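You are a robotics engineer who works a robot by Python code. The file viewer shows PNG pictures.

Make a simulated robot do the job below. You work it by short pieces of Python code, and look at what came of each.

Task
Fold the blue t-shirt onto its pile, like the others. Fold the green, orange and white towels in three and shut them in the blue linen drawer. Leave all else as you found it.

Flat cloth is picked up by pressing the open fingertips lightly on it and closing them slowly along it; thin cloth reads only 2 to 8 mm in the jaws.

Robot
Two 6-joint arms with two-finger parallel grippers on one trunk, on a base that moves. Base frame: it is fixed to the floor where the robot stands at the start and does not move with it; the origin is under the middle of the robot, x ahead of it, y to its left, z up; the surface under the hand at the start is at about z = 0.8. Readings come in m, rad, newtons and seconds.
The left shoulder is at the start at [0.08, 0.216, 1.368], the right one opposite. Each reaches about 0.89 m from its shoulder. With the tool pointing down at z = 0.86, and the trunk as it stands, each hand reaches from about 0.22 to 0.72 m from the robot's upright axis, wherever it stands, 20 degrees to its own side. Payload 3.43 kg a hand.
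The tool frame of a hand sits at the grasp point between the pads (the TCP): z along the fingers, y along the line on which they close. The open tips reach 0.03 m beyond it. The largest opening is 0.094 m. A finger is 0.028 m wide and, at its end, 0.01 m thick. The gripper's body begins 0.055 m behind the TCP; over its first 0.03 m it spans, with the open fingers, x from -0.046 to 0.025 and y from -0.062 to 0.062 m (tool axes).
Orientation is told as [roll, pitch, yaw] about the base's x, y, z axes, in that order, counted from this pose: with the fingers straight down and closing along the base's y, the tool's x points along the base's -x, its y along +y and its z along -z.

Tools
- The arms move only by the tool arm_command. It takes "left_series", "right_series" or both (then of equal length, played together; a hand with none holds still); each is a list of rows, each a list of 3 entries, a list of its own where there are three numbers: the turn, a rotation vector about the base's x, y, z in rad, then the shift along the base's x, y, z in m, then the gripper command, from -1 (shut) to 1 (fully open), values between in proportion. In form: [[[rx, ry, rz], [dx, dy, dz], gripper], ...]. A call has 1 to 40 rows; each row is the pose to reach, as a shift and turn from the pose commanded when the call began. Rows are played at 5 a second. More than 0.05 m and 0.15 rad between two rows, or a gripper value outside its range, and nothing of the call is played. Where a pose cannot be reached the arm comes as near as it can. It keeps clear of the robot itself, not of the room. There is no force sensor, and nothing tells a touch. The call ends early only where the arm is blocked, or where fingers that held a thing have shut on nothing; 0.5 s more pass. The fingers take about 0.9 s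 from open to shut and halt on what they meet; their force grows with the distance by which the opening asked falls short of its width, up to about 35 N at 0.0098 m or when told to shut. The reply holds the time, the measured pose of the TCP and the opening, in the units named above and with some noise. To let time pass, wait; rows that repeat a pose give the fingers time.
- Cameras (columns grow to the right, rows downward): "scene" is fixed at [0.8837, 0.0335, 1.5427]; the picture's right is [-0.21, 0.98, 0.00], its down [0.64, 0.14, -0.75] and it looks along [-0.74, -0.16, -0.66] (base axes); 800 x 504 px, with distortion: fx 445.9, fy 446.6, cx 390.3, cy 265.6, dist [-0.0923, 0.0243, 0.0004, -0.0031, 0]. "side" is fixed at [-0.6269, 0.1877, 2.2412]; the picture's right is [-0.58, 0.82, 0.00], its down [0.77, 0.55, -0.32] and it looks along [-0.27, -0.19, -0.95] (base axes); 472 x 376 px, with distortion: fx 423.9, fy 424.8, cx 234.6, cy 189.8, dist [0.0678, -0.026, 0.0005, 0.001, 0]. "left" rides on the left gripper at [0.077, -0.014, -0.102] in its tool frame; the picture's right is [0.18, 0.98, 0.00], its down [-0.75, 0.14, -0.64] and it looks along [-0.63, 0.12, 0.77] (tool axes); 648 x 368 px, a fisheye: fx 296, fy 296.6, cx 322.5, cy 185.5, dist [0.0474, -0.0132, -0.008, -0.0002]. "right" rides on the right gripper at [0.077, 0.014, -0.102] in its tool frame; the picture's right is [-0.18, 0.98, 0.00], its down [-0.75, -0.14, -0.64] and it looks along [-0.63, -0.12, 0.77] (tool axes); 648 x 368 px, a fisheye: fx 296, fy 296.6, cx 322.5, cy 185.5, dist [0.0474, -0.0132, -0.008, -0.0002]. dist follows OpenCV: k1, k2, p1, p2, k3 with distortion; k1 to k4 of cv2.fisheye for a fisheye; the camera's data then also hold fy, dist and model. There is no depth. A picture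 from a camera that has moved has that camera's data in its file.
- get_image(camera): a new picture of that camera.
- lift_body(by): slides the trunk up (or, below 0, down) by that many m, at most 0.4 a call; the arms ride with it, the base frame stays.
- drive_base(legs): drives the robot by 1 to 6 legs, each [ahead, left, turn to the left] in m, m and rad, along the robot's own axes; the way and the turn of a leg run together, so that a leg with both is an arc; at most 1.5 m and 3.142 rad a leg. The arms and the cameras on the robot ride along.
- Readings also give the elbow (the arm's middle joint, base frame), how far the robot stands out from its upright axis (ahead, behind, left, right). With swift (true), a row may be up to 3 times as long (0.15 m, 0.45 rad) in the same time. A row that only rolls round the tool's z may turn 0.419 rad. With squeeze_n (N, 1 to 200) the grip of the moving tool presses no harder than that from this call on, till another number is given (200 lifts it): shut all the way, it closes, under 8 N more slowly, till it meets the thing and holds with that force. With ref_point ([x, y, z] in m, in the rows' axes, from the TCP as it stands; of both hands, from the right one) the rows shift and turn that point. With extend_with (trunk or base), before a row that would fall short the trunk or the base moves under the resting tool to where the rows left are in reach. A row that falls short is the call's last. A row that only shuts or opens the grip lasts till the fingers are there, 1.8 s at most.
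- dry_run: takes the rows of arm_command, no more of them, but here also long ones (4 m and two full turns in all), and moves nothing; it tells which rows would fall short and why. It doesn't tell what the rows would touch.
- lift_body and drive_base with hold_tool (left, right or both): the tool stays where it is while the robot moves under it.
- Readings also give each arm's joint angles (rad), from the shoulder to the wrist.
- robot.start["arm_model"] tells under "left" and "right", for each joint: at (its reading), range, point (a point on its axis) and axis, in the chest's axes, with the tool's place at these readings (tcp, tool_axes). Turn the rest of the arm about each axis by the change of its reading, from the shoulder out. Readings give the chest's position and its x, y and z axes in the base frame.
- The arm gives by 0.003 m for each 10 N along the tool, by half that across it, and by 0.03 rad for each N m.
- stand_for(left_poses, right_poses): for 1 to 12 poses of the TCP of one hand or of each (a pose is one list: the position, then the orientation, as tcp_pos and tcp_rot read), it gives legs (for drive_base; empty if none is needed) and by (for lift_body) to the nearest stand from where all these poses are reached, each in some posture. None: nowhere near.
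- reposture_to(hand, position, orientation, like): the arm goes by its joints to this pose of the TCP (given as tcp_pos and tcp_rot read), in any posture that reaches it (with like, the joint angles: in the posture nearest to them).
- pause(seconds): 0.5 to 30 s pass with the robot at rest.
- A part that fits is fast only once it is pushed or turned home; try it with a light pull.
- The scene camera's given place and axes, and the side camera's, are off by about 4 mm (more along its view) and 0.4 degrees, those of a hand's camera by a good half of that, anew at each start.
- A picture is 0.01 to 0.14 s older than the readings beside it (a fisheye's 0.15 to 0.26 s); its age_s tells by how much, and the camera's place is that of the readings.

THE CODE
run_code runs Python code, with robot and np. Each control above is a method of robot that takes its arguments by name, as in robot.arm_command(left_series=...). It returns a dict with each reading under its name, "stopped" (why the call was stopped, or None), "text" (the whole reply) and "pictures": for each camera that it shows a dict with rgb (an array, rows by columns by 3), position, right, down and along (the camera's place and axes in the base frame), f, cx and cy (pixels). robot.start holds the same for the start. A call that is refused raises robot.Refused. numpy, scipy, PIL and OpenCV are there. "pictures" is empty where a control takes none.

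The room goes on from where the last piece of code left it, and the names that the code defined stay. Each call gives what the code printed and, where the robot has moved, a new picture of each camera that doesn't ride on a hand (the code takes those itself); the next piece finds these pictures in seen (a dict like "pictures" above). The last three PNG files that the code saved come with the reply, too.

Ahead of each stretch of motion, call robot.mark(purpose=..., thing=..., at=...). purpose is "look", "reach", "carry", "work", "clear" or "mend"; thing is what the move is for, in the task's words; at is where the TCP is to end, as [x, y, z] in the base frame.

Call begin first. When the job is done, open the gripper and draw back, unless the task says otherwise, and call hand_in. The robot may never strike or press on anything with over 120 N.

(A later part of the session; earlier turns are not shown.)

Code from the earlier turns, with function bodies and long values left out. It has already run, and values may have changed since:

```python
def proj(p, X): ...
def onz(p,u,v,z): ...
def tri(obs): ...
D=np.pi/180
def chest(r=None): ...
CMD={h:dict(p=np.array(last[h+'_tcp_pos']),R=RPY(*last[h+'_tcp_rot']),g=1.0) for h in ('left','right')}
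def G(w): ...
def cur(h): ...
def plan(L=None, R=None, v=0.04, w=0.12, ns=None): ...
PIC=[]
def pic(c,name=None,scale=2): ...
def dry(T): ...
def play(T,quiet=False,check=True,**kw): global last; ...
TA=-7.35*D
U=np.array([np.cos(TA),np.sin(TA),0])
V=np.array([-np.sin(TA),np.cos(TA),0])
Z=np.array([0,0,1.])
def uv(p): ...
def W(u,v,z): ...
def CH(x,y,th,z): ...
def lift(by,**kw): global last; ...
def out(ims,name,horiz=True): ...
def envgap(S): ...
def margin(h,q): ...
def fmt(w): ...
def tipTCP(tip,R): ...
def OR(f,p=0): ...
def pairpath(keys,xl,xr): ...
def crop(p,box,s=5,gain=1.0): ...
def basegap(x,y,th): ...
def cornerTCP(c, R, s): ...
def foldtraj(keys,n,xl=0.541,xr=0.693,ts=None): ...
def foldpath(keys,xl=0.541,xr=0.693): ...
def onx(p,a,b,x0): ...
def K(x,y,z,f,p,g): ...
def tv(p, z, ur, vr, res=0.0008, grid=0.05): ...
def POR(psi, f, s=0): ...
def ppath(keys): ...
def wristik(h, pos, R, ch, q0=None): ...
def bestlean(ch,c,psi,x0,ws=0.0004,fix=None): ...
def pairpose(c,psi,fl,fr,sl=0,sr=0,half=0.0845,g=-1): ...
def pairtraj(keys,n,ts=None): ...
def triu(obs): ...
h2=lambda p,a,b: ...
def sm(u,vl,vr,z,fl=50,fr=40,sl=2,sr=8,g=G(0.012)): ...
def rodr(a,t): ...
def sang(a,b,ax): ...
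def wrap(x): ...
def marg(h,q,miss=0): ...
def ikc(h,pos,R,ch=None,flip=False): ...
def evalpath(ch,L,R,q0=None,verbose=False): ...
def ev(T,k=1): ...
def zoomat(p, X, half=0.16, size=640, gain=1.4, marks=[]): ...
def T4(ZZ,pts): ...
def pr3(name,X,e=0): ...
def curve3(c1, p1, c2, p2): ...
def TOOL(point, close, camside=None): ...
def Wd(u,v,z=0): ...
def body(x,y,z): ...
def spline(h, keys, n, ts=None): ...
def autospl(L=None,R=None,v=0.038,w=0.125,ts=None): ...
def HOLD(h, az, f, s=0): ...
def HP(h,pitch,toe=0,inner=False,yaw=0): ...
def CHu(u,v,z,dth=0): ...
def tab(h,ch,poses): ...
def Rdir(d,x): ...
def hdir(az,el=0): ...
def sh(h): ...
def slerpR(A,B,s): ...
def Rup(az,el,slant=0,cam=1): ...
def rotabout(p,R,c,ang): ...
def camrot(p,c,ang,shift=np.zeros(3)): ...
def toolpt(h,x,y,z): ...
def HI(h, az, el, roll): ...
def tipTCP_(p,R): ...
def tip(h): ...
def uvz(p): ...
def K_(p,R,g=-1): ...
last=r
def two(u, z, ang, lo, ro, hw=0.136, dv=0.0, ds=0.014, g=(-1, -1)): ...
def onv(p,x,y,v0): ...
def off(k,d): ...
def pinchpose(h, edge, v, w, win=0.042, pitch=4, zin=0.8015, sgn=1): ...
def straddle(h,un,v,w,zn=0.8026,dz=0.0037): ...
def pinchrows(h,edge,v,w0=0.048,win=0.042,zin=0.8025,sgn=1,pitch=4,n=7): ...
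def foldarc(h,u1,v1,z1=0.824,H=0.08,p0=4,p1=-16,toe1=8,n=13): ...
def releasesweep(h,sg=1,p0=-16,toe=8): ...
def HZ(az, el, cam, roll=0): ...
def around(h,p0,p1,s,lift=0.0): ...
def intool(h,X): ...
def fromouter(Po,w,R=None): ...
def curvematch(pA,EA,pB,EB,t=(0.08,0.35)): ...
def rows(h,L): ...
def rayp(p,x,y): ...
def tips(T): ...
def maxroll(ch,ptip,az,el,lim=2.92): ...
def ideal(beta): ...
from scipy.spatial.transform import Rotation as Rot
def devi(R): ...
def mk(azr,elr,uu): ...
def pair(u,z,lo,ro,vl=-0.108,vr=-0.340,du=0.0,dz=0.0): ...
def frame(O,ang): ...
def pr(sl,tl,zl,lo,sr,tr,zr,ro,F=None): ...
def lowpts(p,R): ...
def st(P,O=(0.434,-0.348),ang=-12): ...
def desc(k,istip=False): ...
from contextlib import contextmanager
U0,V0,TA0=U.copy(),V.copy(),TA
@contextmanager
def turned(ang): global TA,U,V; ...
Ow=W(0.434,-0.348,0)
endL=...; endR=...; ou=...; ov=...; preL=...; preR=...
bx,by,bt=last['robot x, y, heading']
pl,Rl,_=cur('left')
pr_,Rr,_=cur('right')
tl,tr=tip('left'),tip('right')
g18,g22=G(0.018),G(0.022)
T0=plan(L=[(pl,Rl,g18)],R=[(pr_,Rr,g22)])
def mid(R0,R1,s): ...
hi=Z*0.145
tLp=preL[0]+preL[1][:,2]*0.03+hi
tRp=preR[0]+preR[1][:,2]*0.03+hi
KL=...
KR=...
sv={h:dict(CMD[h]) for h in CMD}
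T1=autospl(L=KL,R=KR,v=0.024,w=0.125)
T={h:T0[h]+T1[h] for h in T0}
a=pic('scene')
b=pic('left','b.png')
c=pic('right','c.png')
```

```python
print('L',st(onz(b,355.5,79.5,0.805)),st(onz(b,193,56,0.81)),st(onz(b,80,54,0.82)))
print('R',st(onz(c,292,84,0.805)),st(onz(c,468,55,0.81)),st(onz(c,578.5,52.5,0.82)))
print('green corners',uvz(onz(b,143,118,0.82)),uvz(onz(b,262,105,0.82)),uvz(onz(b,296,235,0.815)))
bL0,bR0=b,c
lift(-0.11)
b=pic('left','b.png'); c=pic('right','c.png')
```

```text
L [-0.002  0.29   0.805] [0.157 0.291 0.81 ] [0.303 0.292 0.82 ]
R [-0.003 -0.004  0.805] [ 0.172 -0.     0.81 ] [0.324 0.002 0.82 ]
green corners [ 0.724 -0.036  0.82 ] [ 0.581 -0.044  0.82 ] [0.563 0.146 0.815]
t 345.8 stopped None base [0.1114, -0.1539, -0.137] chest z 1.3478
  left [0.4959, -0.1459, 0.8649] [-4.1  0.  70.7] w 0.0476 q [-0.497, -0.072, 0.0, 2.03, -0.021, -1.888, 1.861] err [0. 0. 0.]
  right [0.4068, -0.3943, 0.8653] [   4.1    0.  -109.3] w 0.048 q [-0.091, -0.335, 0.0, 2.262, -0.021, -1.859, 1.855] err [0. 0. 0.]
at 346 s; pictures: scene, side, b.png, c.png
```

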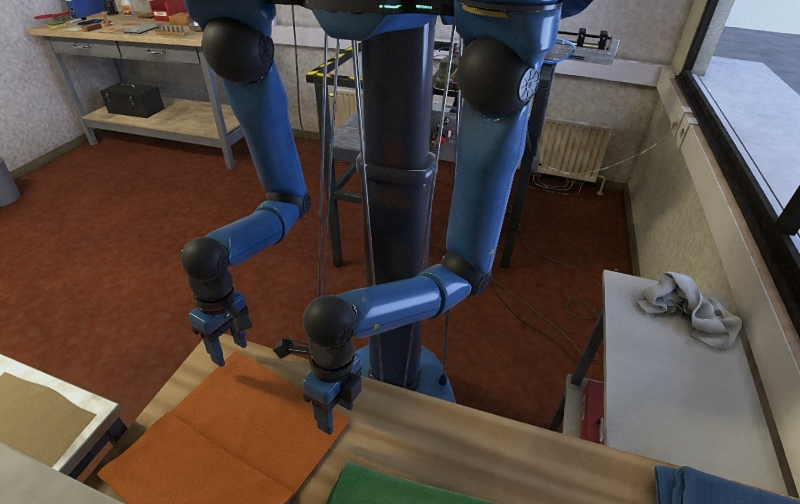

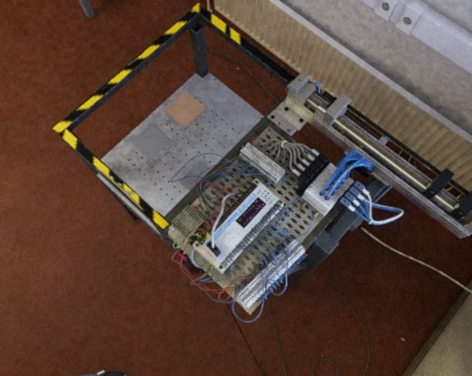

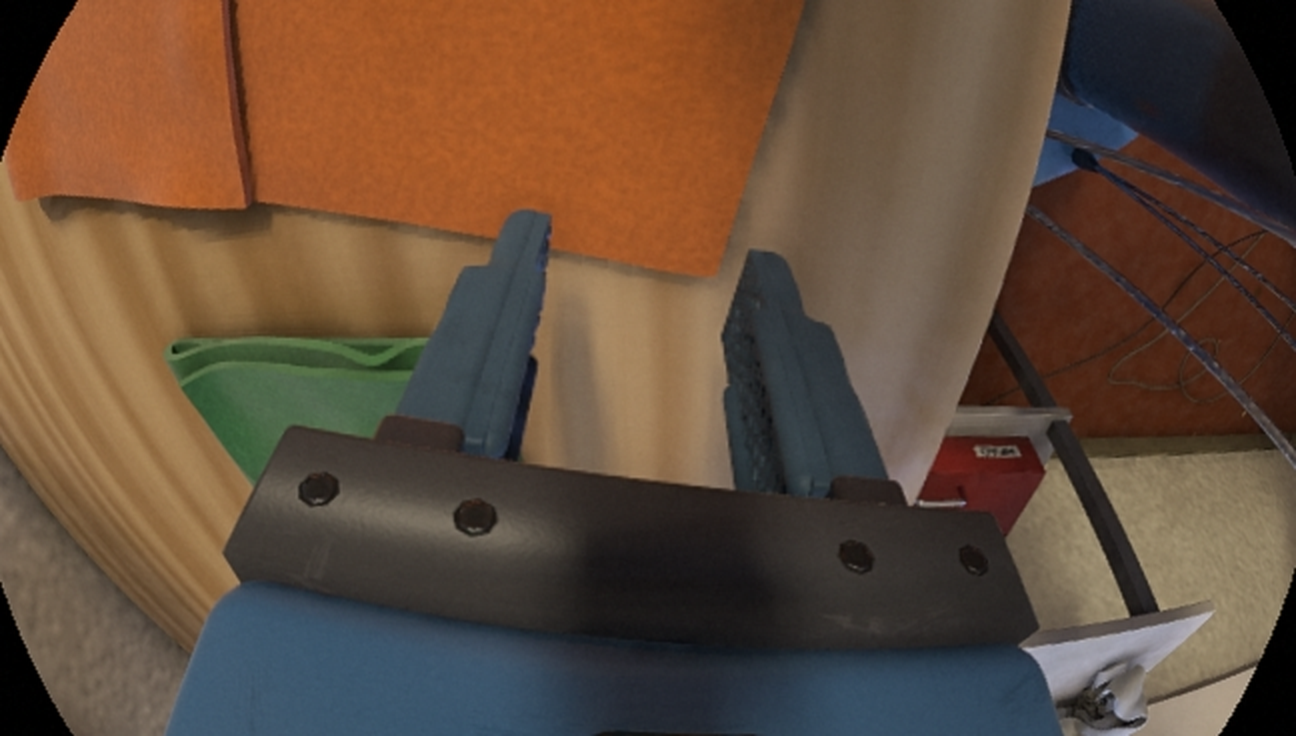

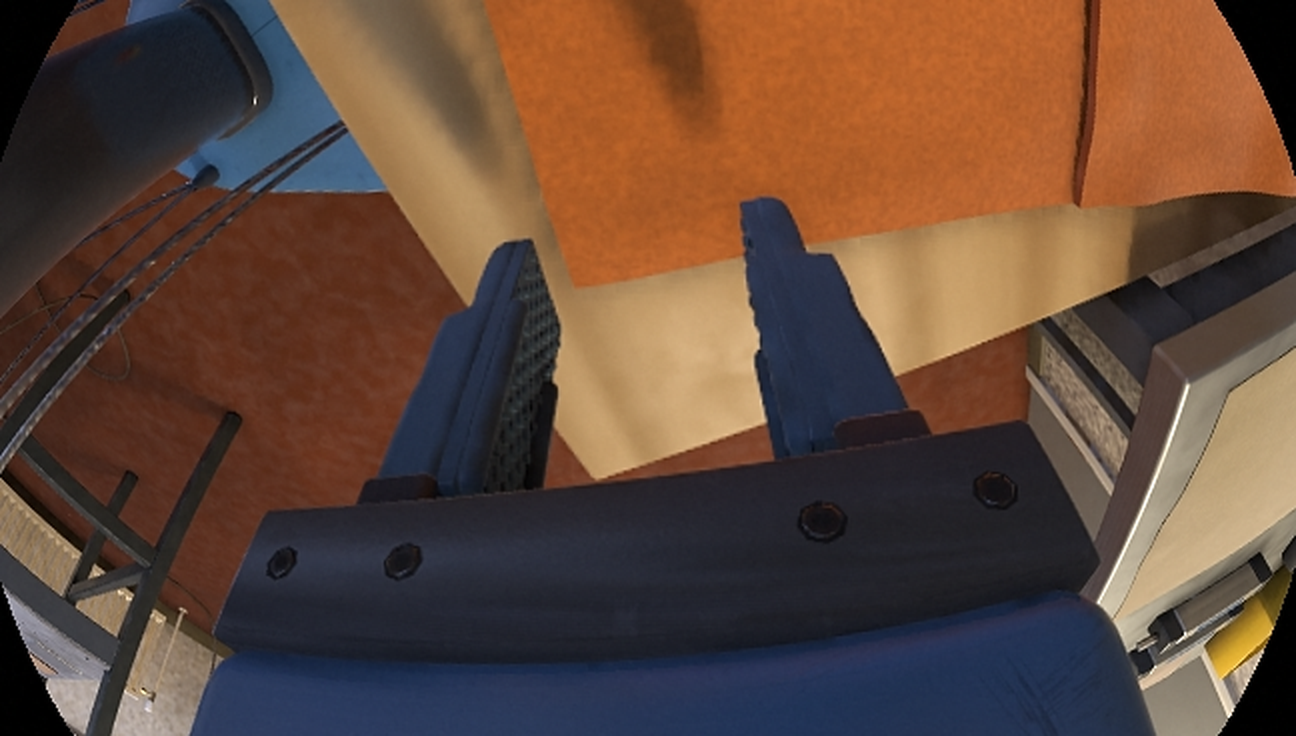

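```python
print('L',st(tri([(bL0,355.5,79.5),(b,357.5,138.5)])[0]),st(onz(b,357.5,138.5,0.805)),st(tri([(bL0,193,56),(b,123,104)])[0]),st(tri([(bL0,80,54),(b,8,99)])[0]))
print('R',st(tri([(bR0,292,84),(c,288,144)])[0]),st(onz(c,288,144,0.805)),st(tri([(bR0,468,55),(c,541,103.5)])[0]))
with turned(-12):
    PL=pinchrows('left',ou-0.002,ov+0.291-0.017); PR=pinchrows('right',ou-0.002,ov-0.003+0.017)
T0=plan(L=[PL[0]],R=[PR[0]],v=0.02)
T={'left':T0['left']+PL[1:],'right':T0['right']+PR[1:]}
print(ev(T),dry(T))
robot.mark(purpose='reach',thing='orange towel',at=[float(x) for x in PR[-1][0]])
play(T)
b=pic('left','b.png'); c=pic('right','c.png')
```

```text
L [-0.001  0.288  0.809] [-0.002  0.291  0.805] [0.153 0.288 0.819] [0.304 0.294 0.82 ]
R [-0.003 -0.003  0.808] [-0.003 -0.005  0.805] [0.166 0.004 0.82 ]
11 rows err 0.000 marg 0.17 gap 0.056 env 0.078 table every row is in reach
t 348.4 stopped None base [0.1113, -0.1539, -0.137] chest z 1.3478
  left [0.5091, -0.1533, 0.8342] [-4.1  0.3 70.8] w 0.0051 q [-0.489, -0.045, 0.0, 1.902, -0.016, -1.789, 1.857] err [-0.6  0.5  2. ]
  right [0.4222, -0.3982, 0.8346] [   3.8   -0.2 -109.1] w 0.0078 q [-0.077, -0.3, 0.0, 2.138, -0.021, -1.775, 1.841] err [-1.3  0.9  2.4]
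at 348 s; pictures: scene, side, b.png, c.png
```

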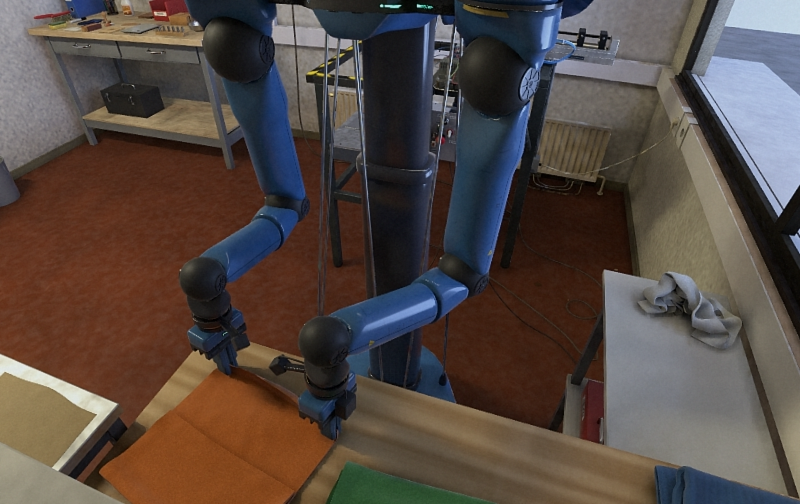

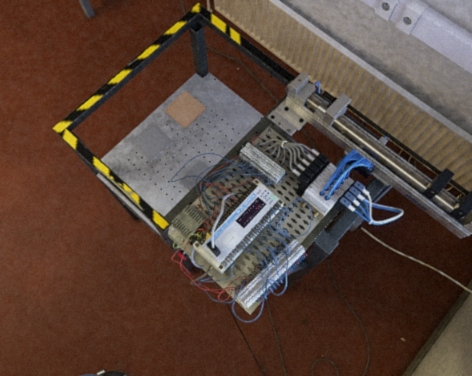

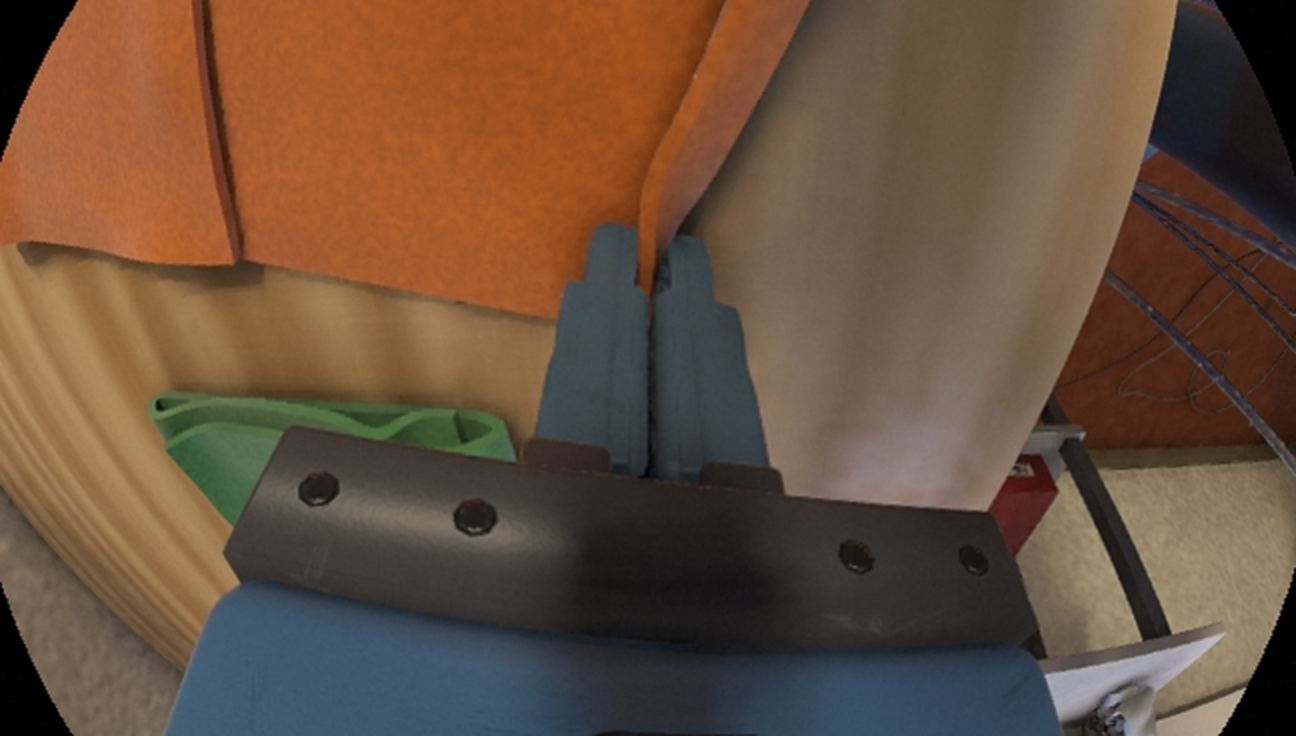

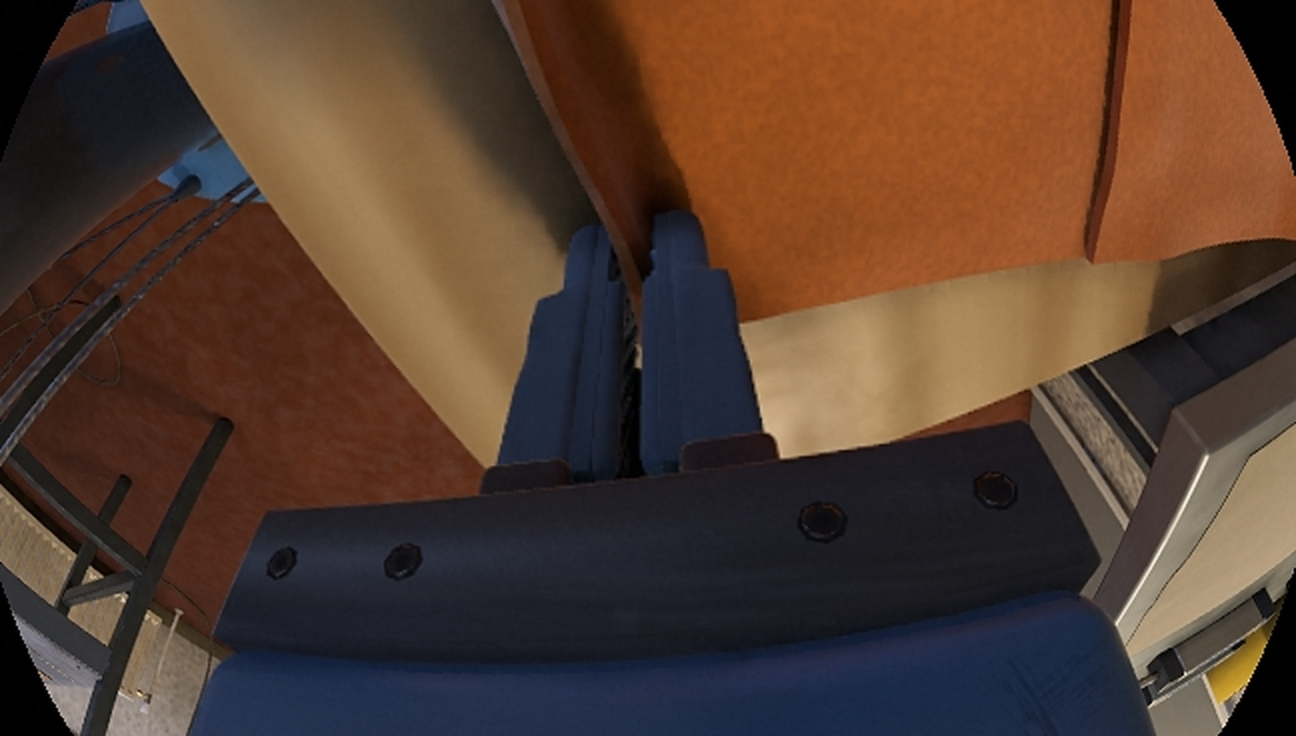

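```python
with turned(-12):
    vl,vr=uv(tip('left'))[1],uv(tip('right'))[1]
    T={'left':foldarc('left',ou+0.238,vl+0.002,p1=-13),'right':foldarc('right',ou+0.256,vr+0.003,p1=-13)}
d_=dry(T); print(ev(T),d_)
if d_.startswith('every'):
    robot.mark(purpose='work',thing='orange towel',at=[float(x) for x in T['right'][-1][0]])
    play(T)
    a=pic('scene'); b=pic('left','b.png'); c=pic('right','c.png')
    out([zoomat(a,W(0.66,-0.23,0.82),0.2,1000,1.8)['show']],'a.png')
```

```text
13 rows err 0.000 marg -0.10 gap 0.058 env 0.048 side left hand would fall short: row 6 (row 6: joint 5 at its end (1 is at the shoulder); short by 0.018 m and 0.017 rad; another posture of the arm reaches the last pose; with extend_with the robot looks for a place from which the rows are in reach)
right hand would fall short: row 5, 6, 7, 8, 9, 10, 11 (row 5: joint 5 at its end (1 is at the shoulder); short by 0.024 m and 0.017 rad; another posture of the arm reaches the last pose; with extend_with the robot looks for a place from which the rows are in reach)
at 348 s; pictures: scene, side
```

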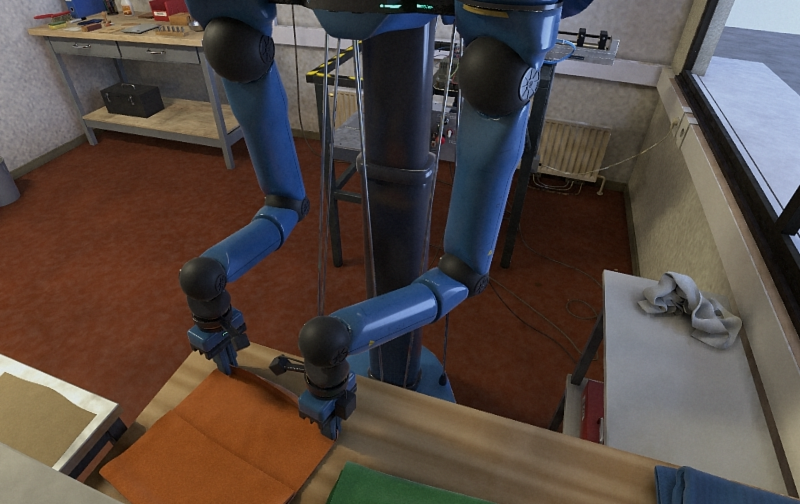

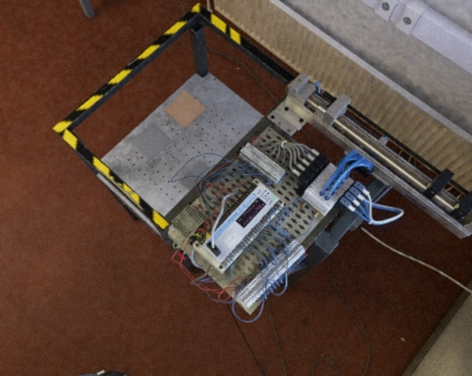

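```python
def foldarc2(h,u1,v1,z1=0.824,H=0.08,p0=4,p1=-13,bump=10,toe1=8,n=13):
    t0=tip(h); u0,v0=uv(t0); r=[]
    ss=np.linspace(0,1,n+1)[1:]; ss=0.75*ss+0.25*(3*ss**2-2*ss**3)
    for s in ss:
        an=np.pi*s; x=(1-np.cos(an))/2; x=0.85*x+0.15*s
        p=W(u0+(u1-u0)*x,v0+(v1-v0)*x,t0[2]+(z1-t0[2])*x+(H-0.01)*np.sin(an))
        R=HP(h,p0+(p1-p0)*s**2.2+bump*np.sin(an),toe1*s,True); r.append(K_(p,R))
    return r
with turned(-12):
    T={'left':foldarc2('left',ou+0.238,vl+0.002,bump=7),'right':foldarc2('right',ou+0.256,vr+0.003,bump=10)}
d_=dry(T); print(ev(T),d_)
if d_.startswith('every'):
    robot.mark(purpose='work',thing='orange towel',at=[float(x) for x in T['right'][-1][0]])
    play(T)
    a=pic('scene'); b=pic('left','b.png'); c=pic('right','c.png')
    out([zoomat(a,W(0.66,-0.23,0.82),0.2,1000,1.8)['show']],'a.png')
```

```text
13 rows err 0.000 marg 0.06 gap 0.058 env 0.048 side every row is in reach
t 351.5 stopped None base [0.1114, -0.1539, -0.137] chest z 1.3478
  left [0.7096, -0.2173, 0.8527] [12.8  7.8 72.4] w 0.0043 q [-0.305, 0.777, 0.0, 0.707, 0.162, -1.689, 1.693] err [-0.   0.1 -0.2]
  right [0.6377, -0.4755, 0.8523] [ -12.9    7.6 -111.2] w 0.0047 q [0.131, 0.49, 0.0, 1.211, 0.161, -1.911, 1.696] err [-0.3  0.1 -0.6]
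at 352 s; pictures: scene, side, b.png, c.png, a.png
```

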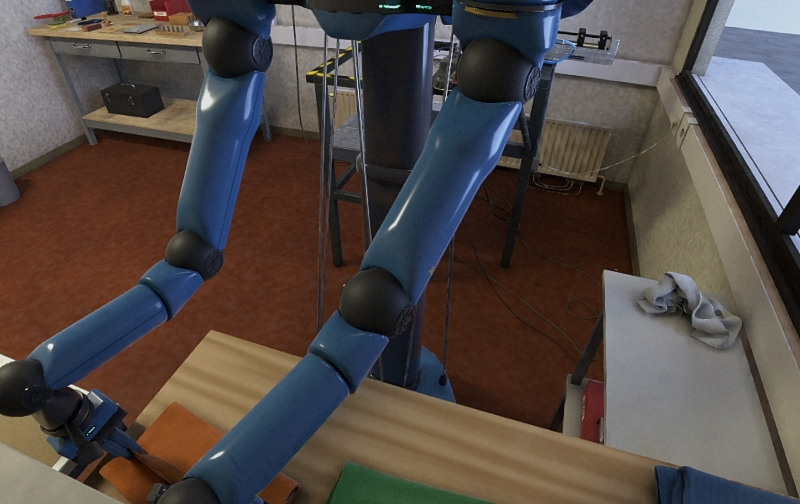

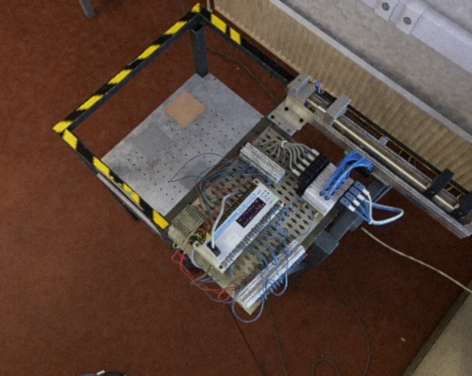

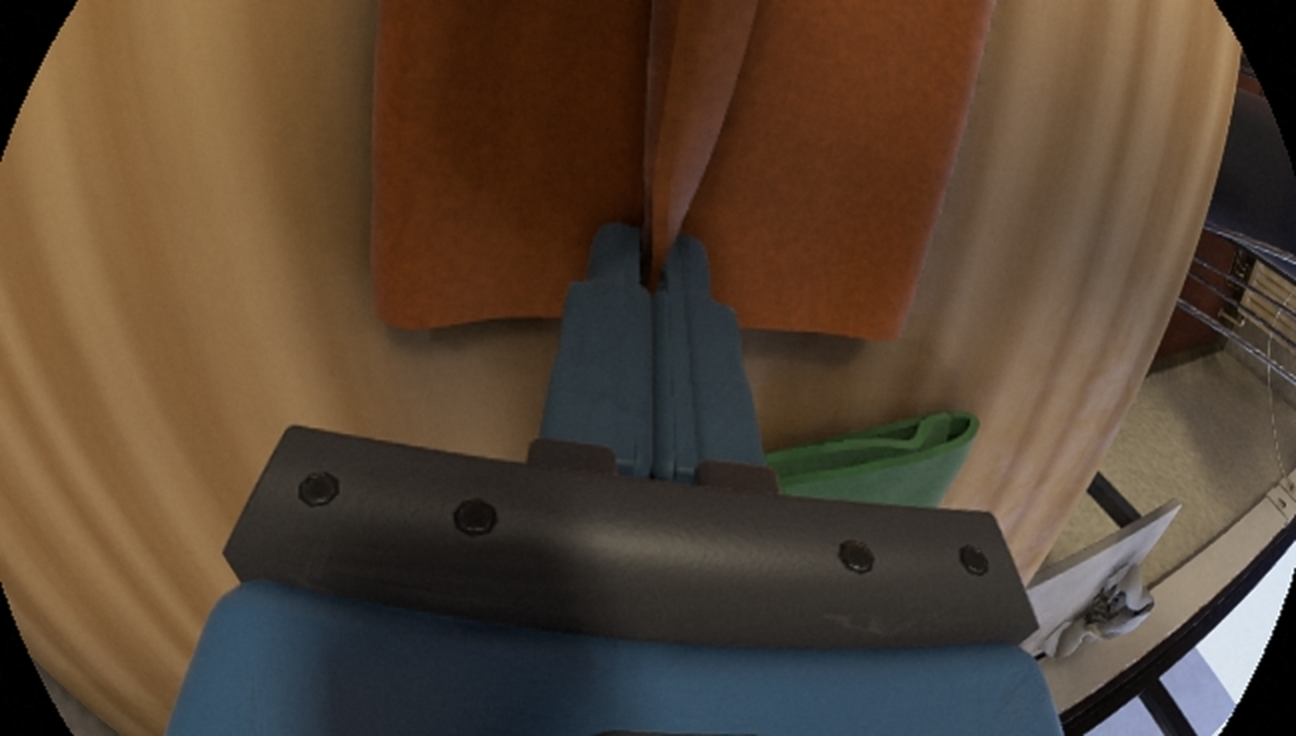

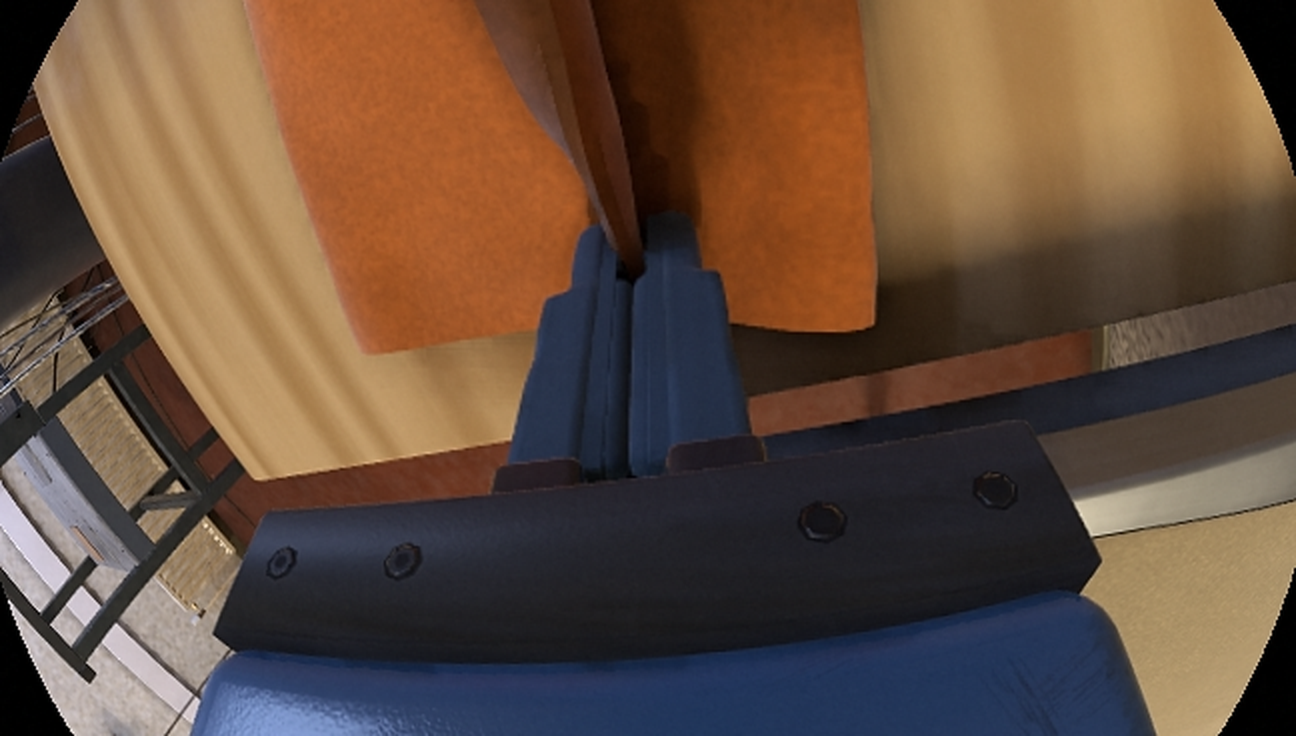

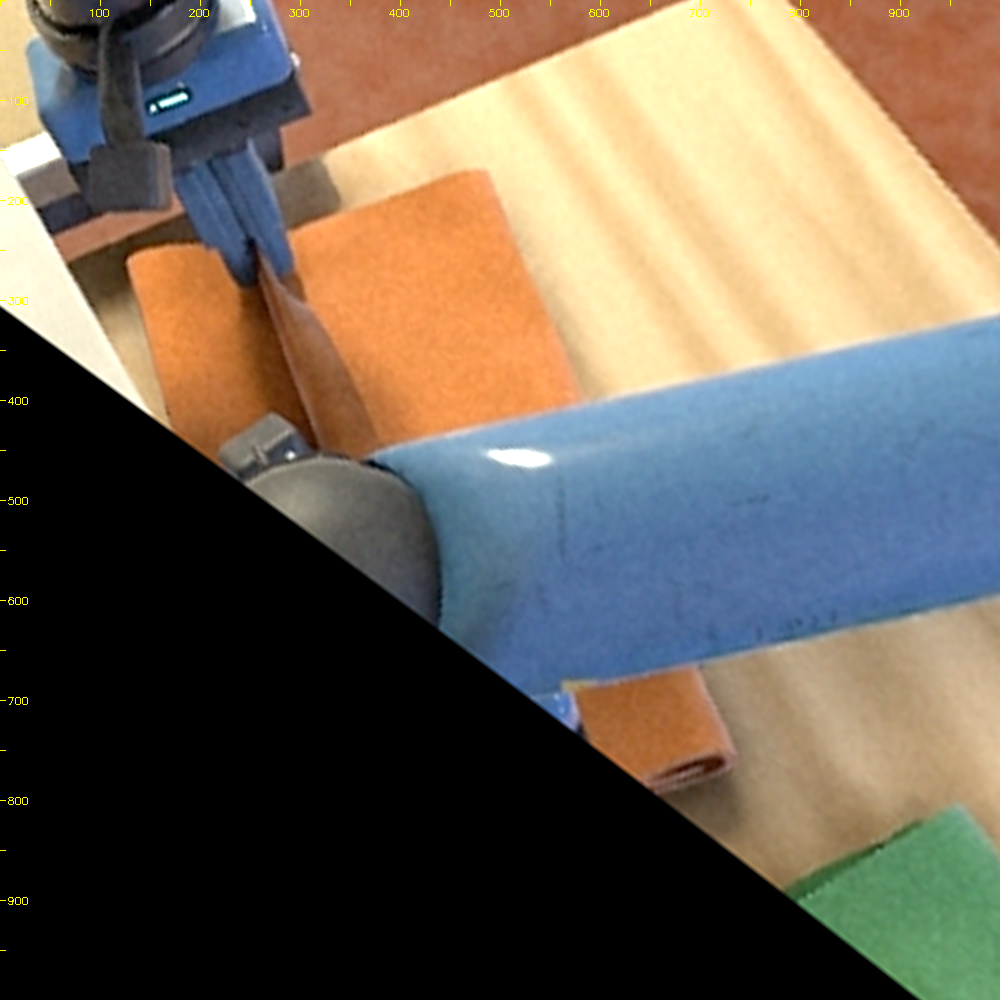

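```python
print('L far',st(onz(b,190,162,0.82)),'near',st(onz(b,450,169,0.816)),'R near',st(onz(c,183,176,0.816)),'far',st(onz(c,438,162,0.82)))
with turned(-12):
    T={h:releasesweep(h,p0=-13) for h in ('left','right')}
d_=dry(T); print(ev(T),d_)
if d_.startswith('every'):
    robot.mark(purpose='clear',thing='orange towel',at=[float(x) for x in T['right'][-1][0]])
    play(T)
    a=pic('scene'); b=pic('left','b.png'); c=pic('right','c.png')
    out([zoomat(a,W(0.66,-0.23,0.82),0.2,1000,1.8)['show']],'a.png')
```

```text
L far [0.306 0.296 0.82 ] near [0.138 0.295 0.816] R near [ 0.143 -0.007  0.816] far [ 0.314 -0.003  0.82 ]
8 rows err 0.000 marg 0.10 gap 0.096 env 0.049 side every row is in reach
t 353.7 stopped None base [0.1113, -0.1539, -0.137] chest z 1.3477
  left [0.7562, -0.2338, 0.9271] [-8.9  7.7 69.4] w 0.0445 q [-0.311, 0.654, 0.0, 1.175, 0.119, -1.662, 1.689] err [ 0.4 -0.2 -1.4]
  right [0.6837, -0.4918, 0.9279] [   8.9    7.9 -108.2] w 0.0452 q [0.127, 0.443, 0.0, 1.538, 0.131, -1.815, 1.677] err [-0.5  0.1 -0.6]
at 354 s; pictures: scene, side, b.png, c.png, a.png
```

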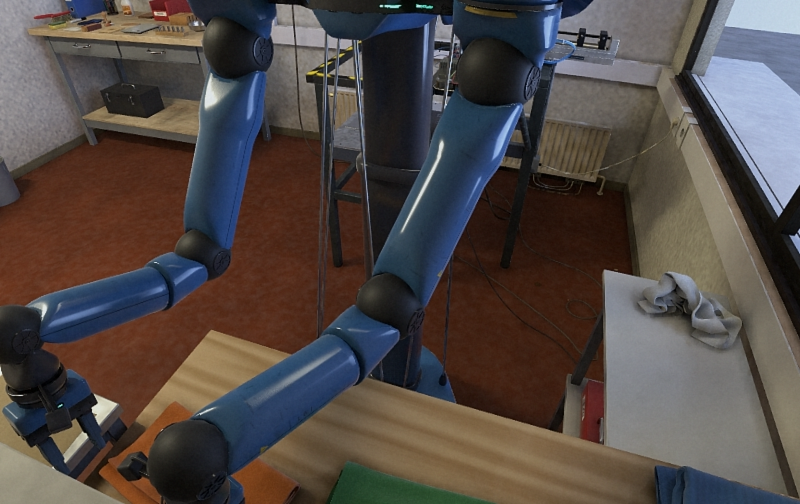

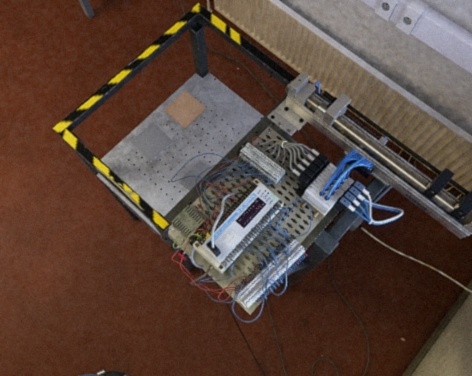

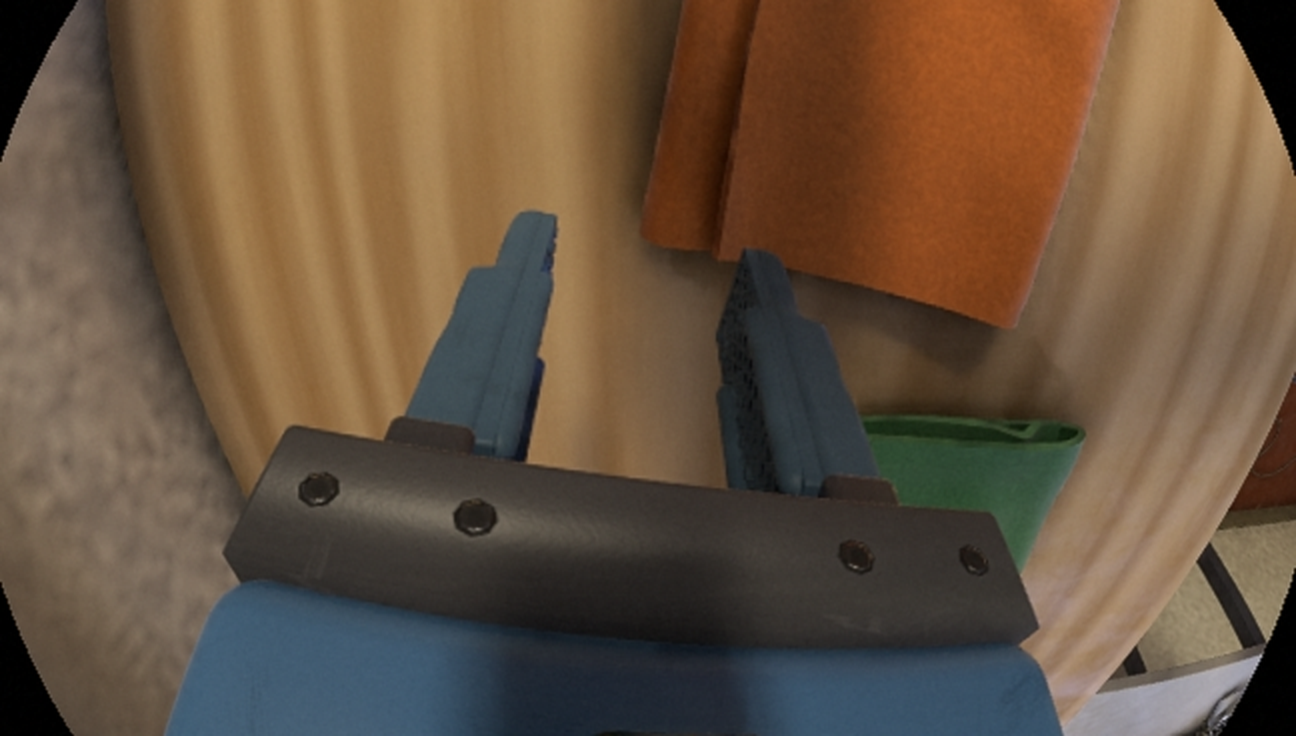

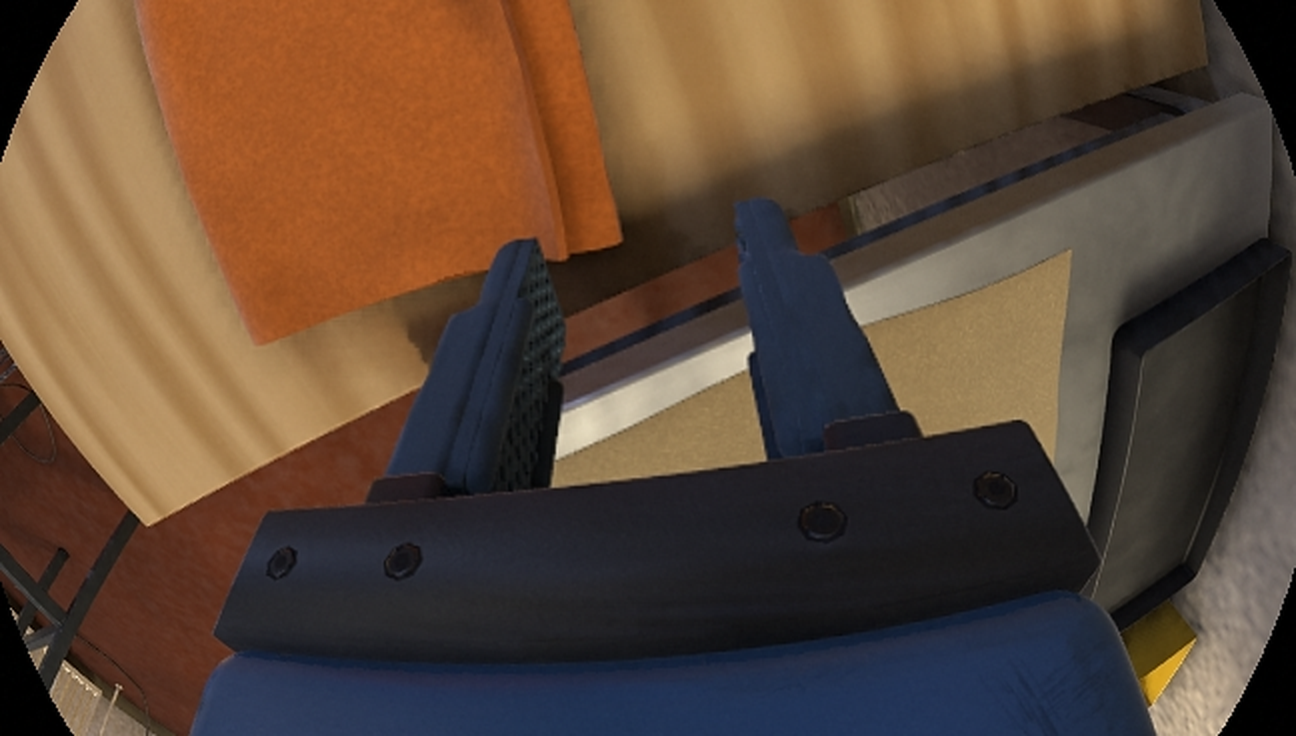

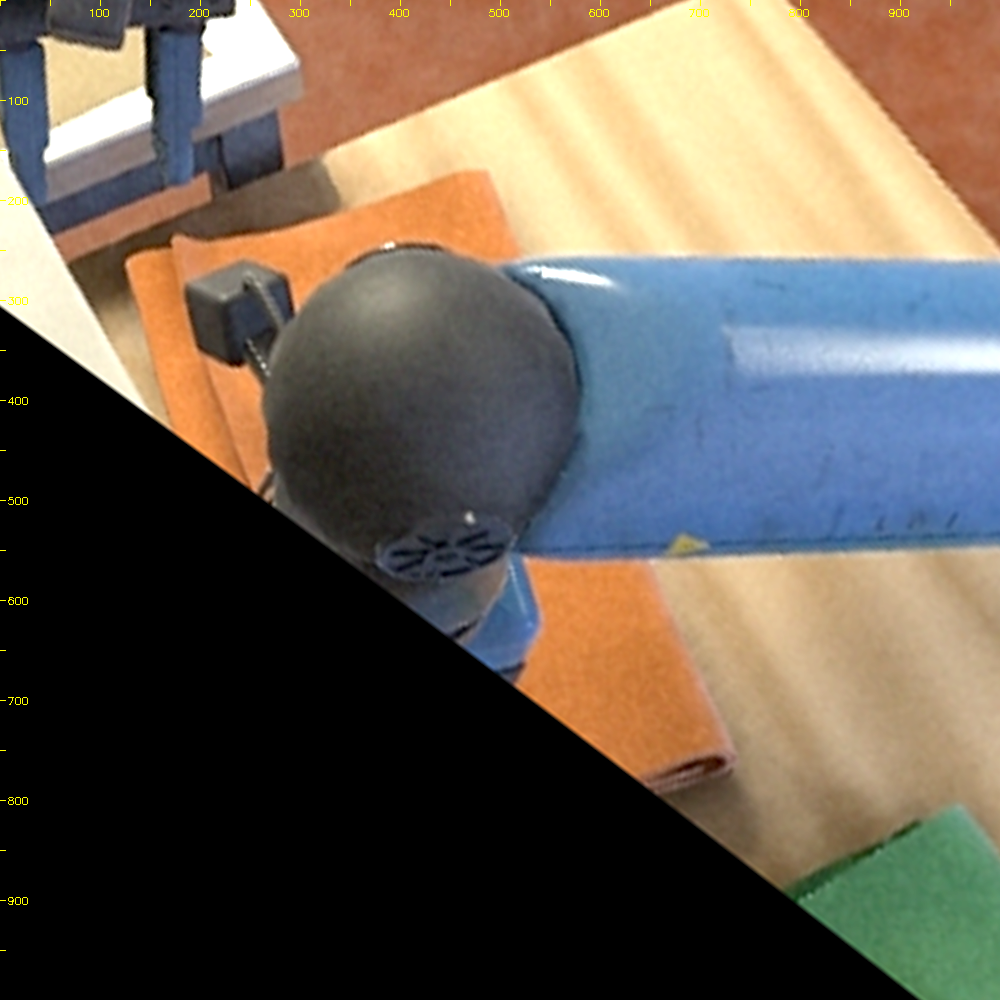

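```python
for n,p,x,y,z in [('L far',b,322,119,0.815),('L flap',b,359,130,0.828),('L near',b,507,163,0.817),('R far',c,311,121,0.815),('R flap',c,283,130,0.828),('R near',c,128,172,0.817)]:
    P=onz(p,x,y,z); print(n,st(P),uvz(P))
print('green near edge',uvz(onz(b,542,217,0.812)),uvz(onz(b,515,281,0.815)),uvz(onz(a,347,462,0.82)),uvz(onz(a,420,483,0.82)),uvz(onz(a,490,501,0.82)))
print('table corner',uvz(onz(c,74,263,0.8005)))
```

```text
L far [0.306 0.296 0.815] [ 0.795 -0.122  0.815]
L flap [0.277 0.294 0.828] [ 0.766 -0.118  0.828]
L near [0.143 0.291 0.817] [ 0.634 -0.093  0.817]
R far [ 0.313 -0.002  0.815] [ 0.74  -0.415  0.815]
R flap [0.291 0.001 0.828] [ 0.719 -0.408  0.828]
R near [ 0.146 -0.004  0.817] [ 0.576 -0.382  0.817]
green near edge [ 0.569 -0.033  0.812] [0.567 0.06  0.815] [ 0.579 -0.032  0.82 ] [0.573 0.093 0.82 ] [0.565 0.206 0.82 ]
table corner [ 0.389 -0.444  0.8  ]
at 354 s; pictures: none, as the robot has not moved
```

```python
ps_=[pic('scene') for i in range(3)]
am=dict(ps_[-1]); am['rgb']=np.clip(np.mean([p['rgb'].astype(float) for p in ps_],0),0,255).astype(np.uint8)
Xw=W(-0.03,0.62,0.74)
zs=zoomat(am,Xw,0.17,900,1.15)
ims=[zs['show']]
cands=[]
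for i,p in enumerate(PIC):
    q=p if isinstance(p,dict) else p[-1]
    if not isinstance(q,dict) or q['rgb'].shape[0]!=368: continue
    o=np.asarray(q['position']); d=Xw-o; ds=np.linalg.norm(d)
    if d@np.asarray(q['along'])/ds<0.3: continue
    x,y=proj(q,Xw)
    if 20<x<630 and 10<y<360 and ds<0.8: cands.append((round(float(ds),2),i,int(x),int(y),uvz(o).tolist()))
cands.sort(); print(len(PIC)); print(*cands[:25],sep='\n')
out(ims,'a.png')
```

```text
240
(0.2, 153, 416, 267, [0.065, 0.511, 0.875])
(0.2, 155, 429, 278, [0.073, 0.519, 0.878])
(0.2, 157, 420, 221, [0.038, 0.51, 0.89])
(0.2, 161, 429, 248, [0.091, 0.558, 0.888])
(0.2, 163, 424, 246, [0.088, 0.557, 0.886])
(0.23, 159, 426, 208, [0.098, 0.56, 0.924])
(0.28, 151, 363, 177, [0.078, 0.449, 0.939])
(0.57, 78, 270, 338, [0.349, 0.635, 1.167])
(0.63, 32, 373, 269, [0.379, 0.349, 1.132])
(0.69, 136, 514, 330, [0.44, 0.163, 0.952])
(0.7, 142, 522, 337, [0.46, 0.162, 0.938])
(0.71, 38, 599, 146, [0.498, 0.365, 1.14])
(0.73, 79, 317, 261, [0.477, 0.286, 1.148])
(0.74, 63, 445, 305, [0.447, 0.409, 1.262])
(0.74, 165, 627, 337, [0.191, 0.398, 1.41])
(0.75, 10, 396, 359, [0.351, 0.009, 0.948])
(0.79, 2, 579, 342, [0.484, 0.258, 1.212])
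at 354 s; pictures: a.png
```

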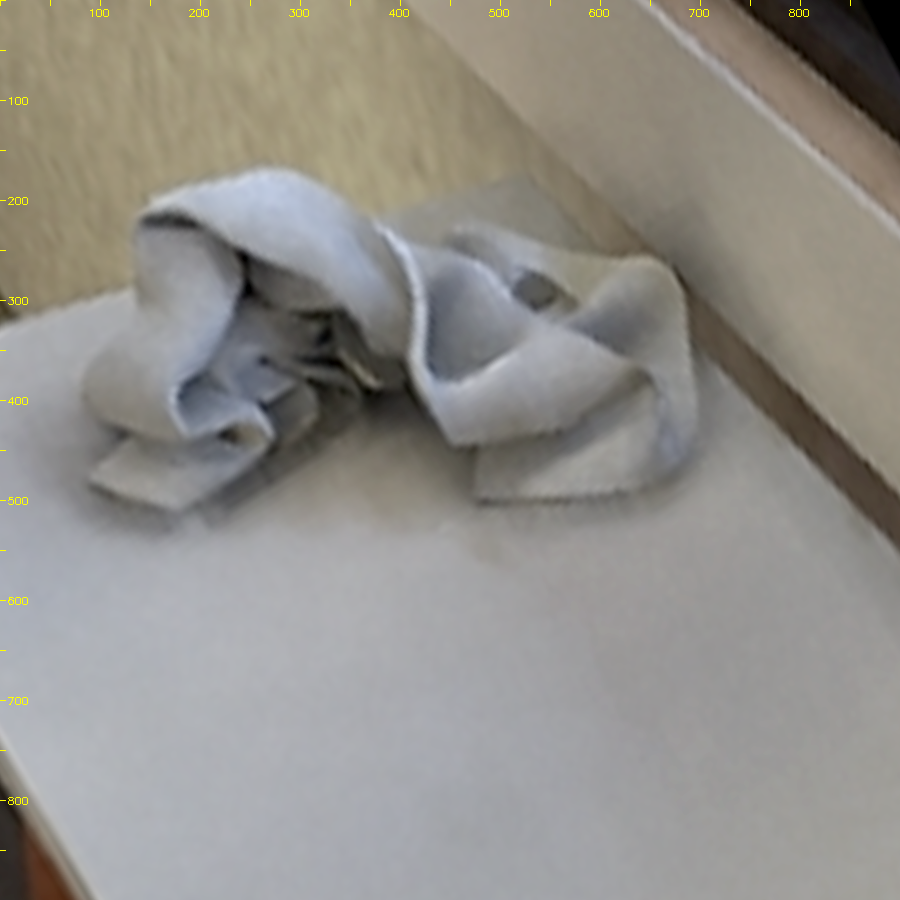

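```python
def P_(i): 
    p=PIC[i]; return p if isinstance(p,dict) else p[-1]
Xw2=W(-0.05,0.60,0.74)
z151=zoomat(P_(151),Xw2,0.18,800,1.1); z157=zoomat(P_(157),Xw2,0.18,800,1.1); z159=zoomat(P_(159),Xw2,0.18,800,1.1); z153=zoomat(P_(153),Xw2,0.18,800,1.1)
out([z151['show'],z157['show']],'a.png'); out([z159['show'],z153['show']],'b.png')
```

```text
at 354 s; pictures: a.png, b.png
```

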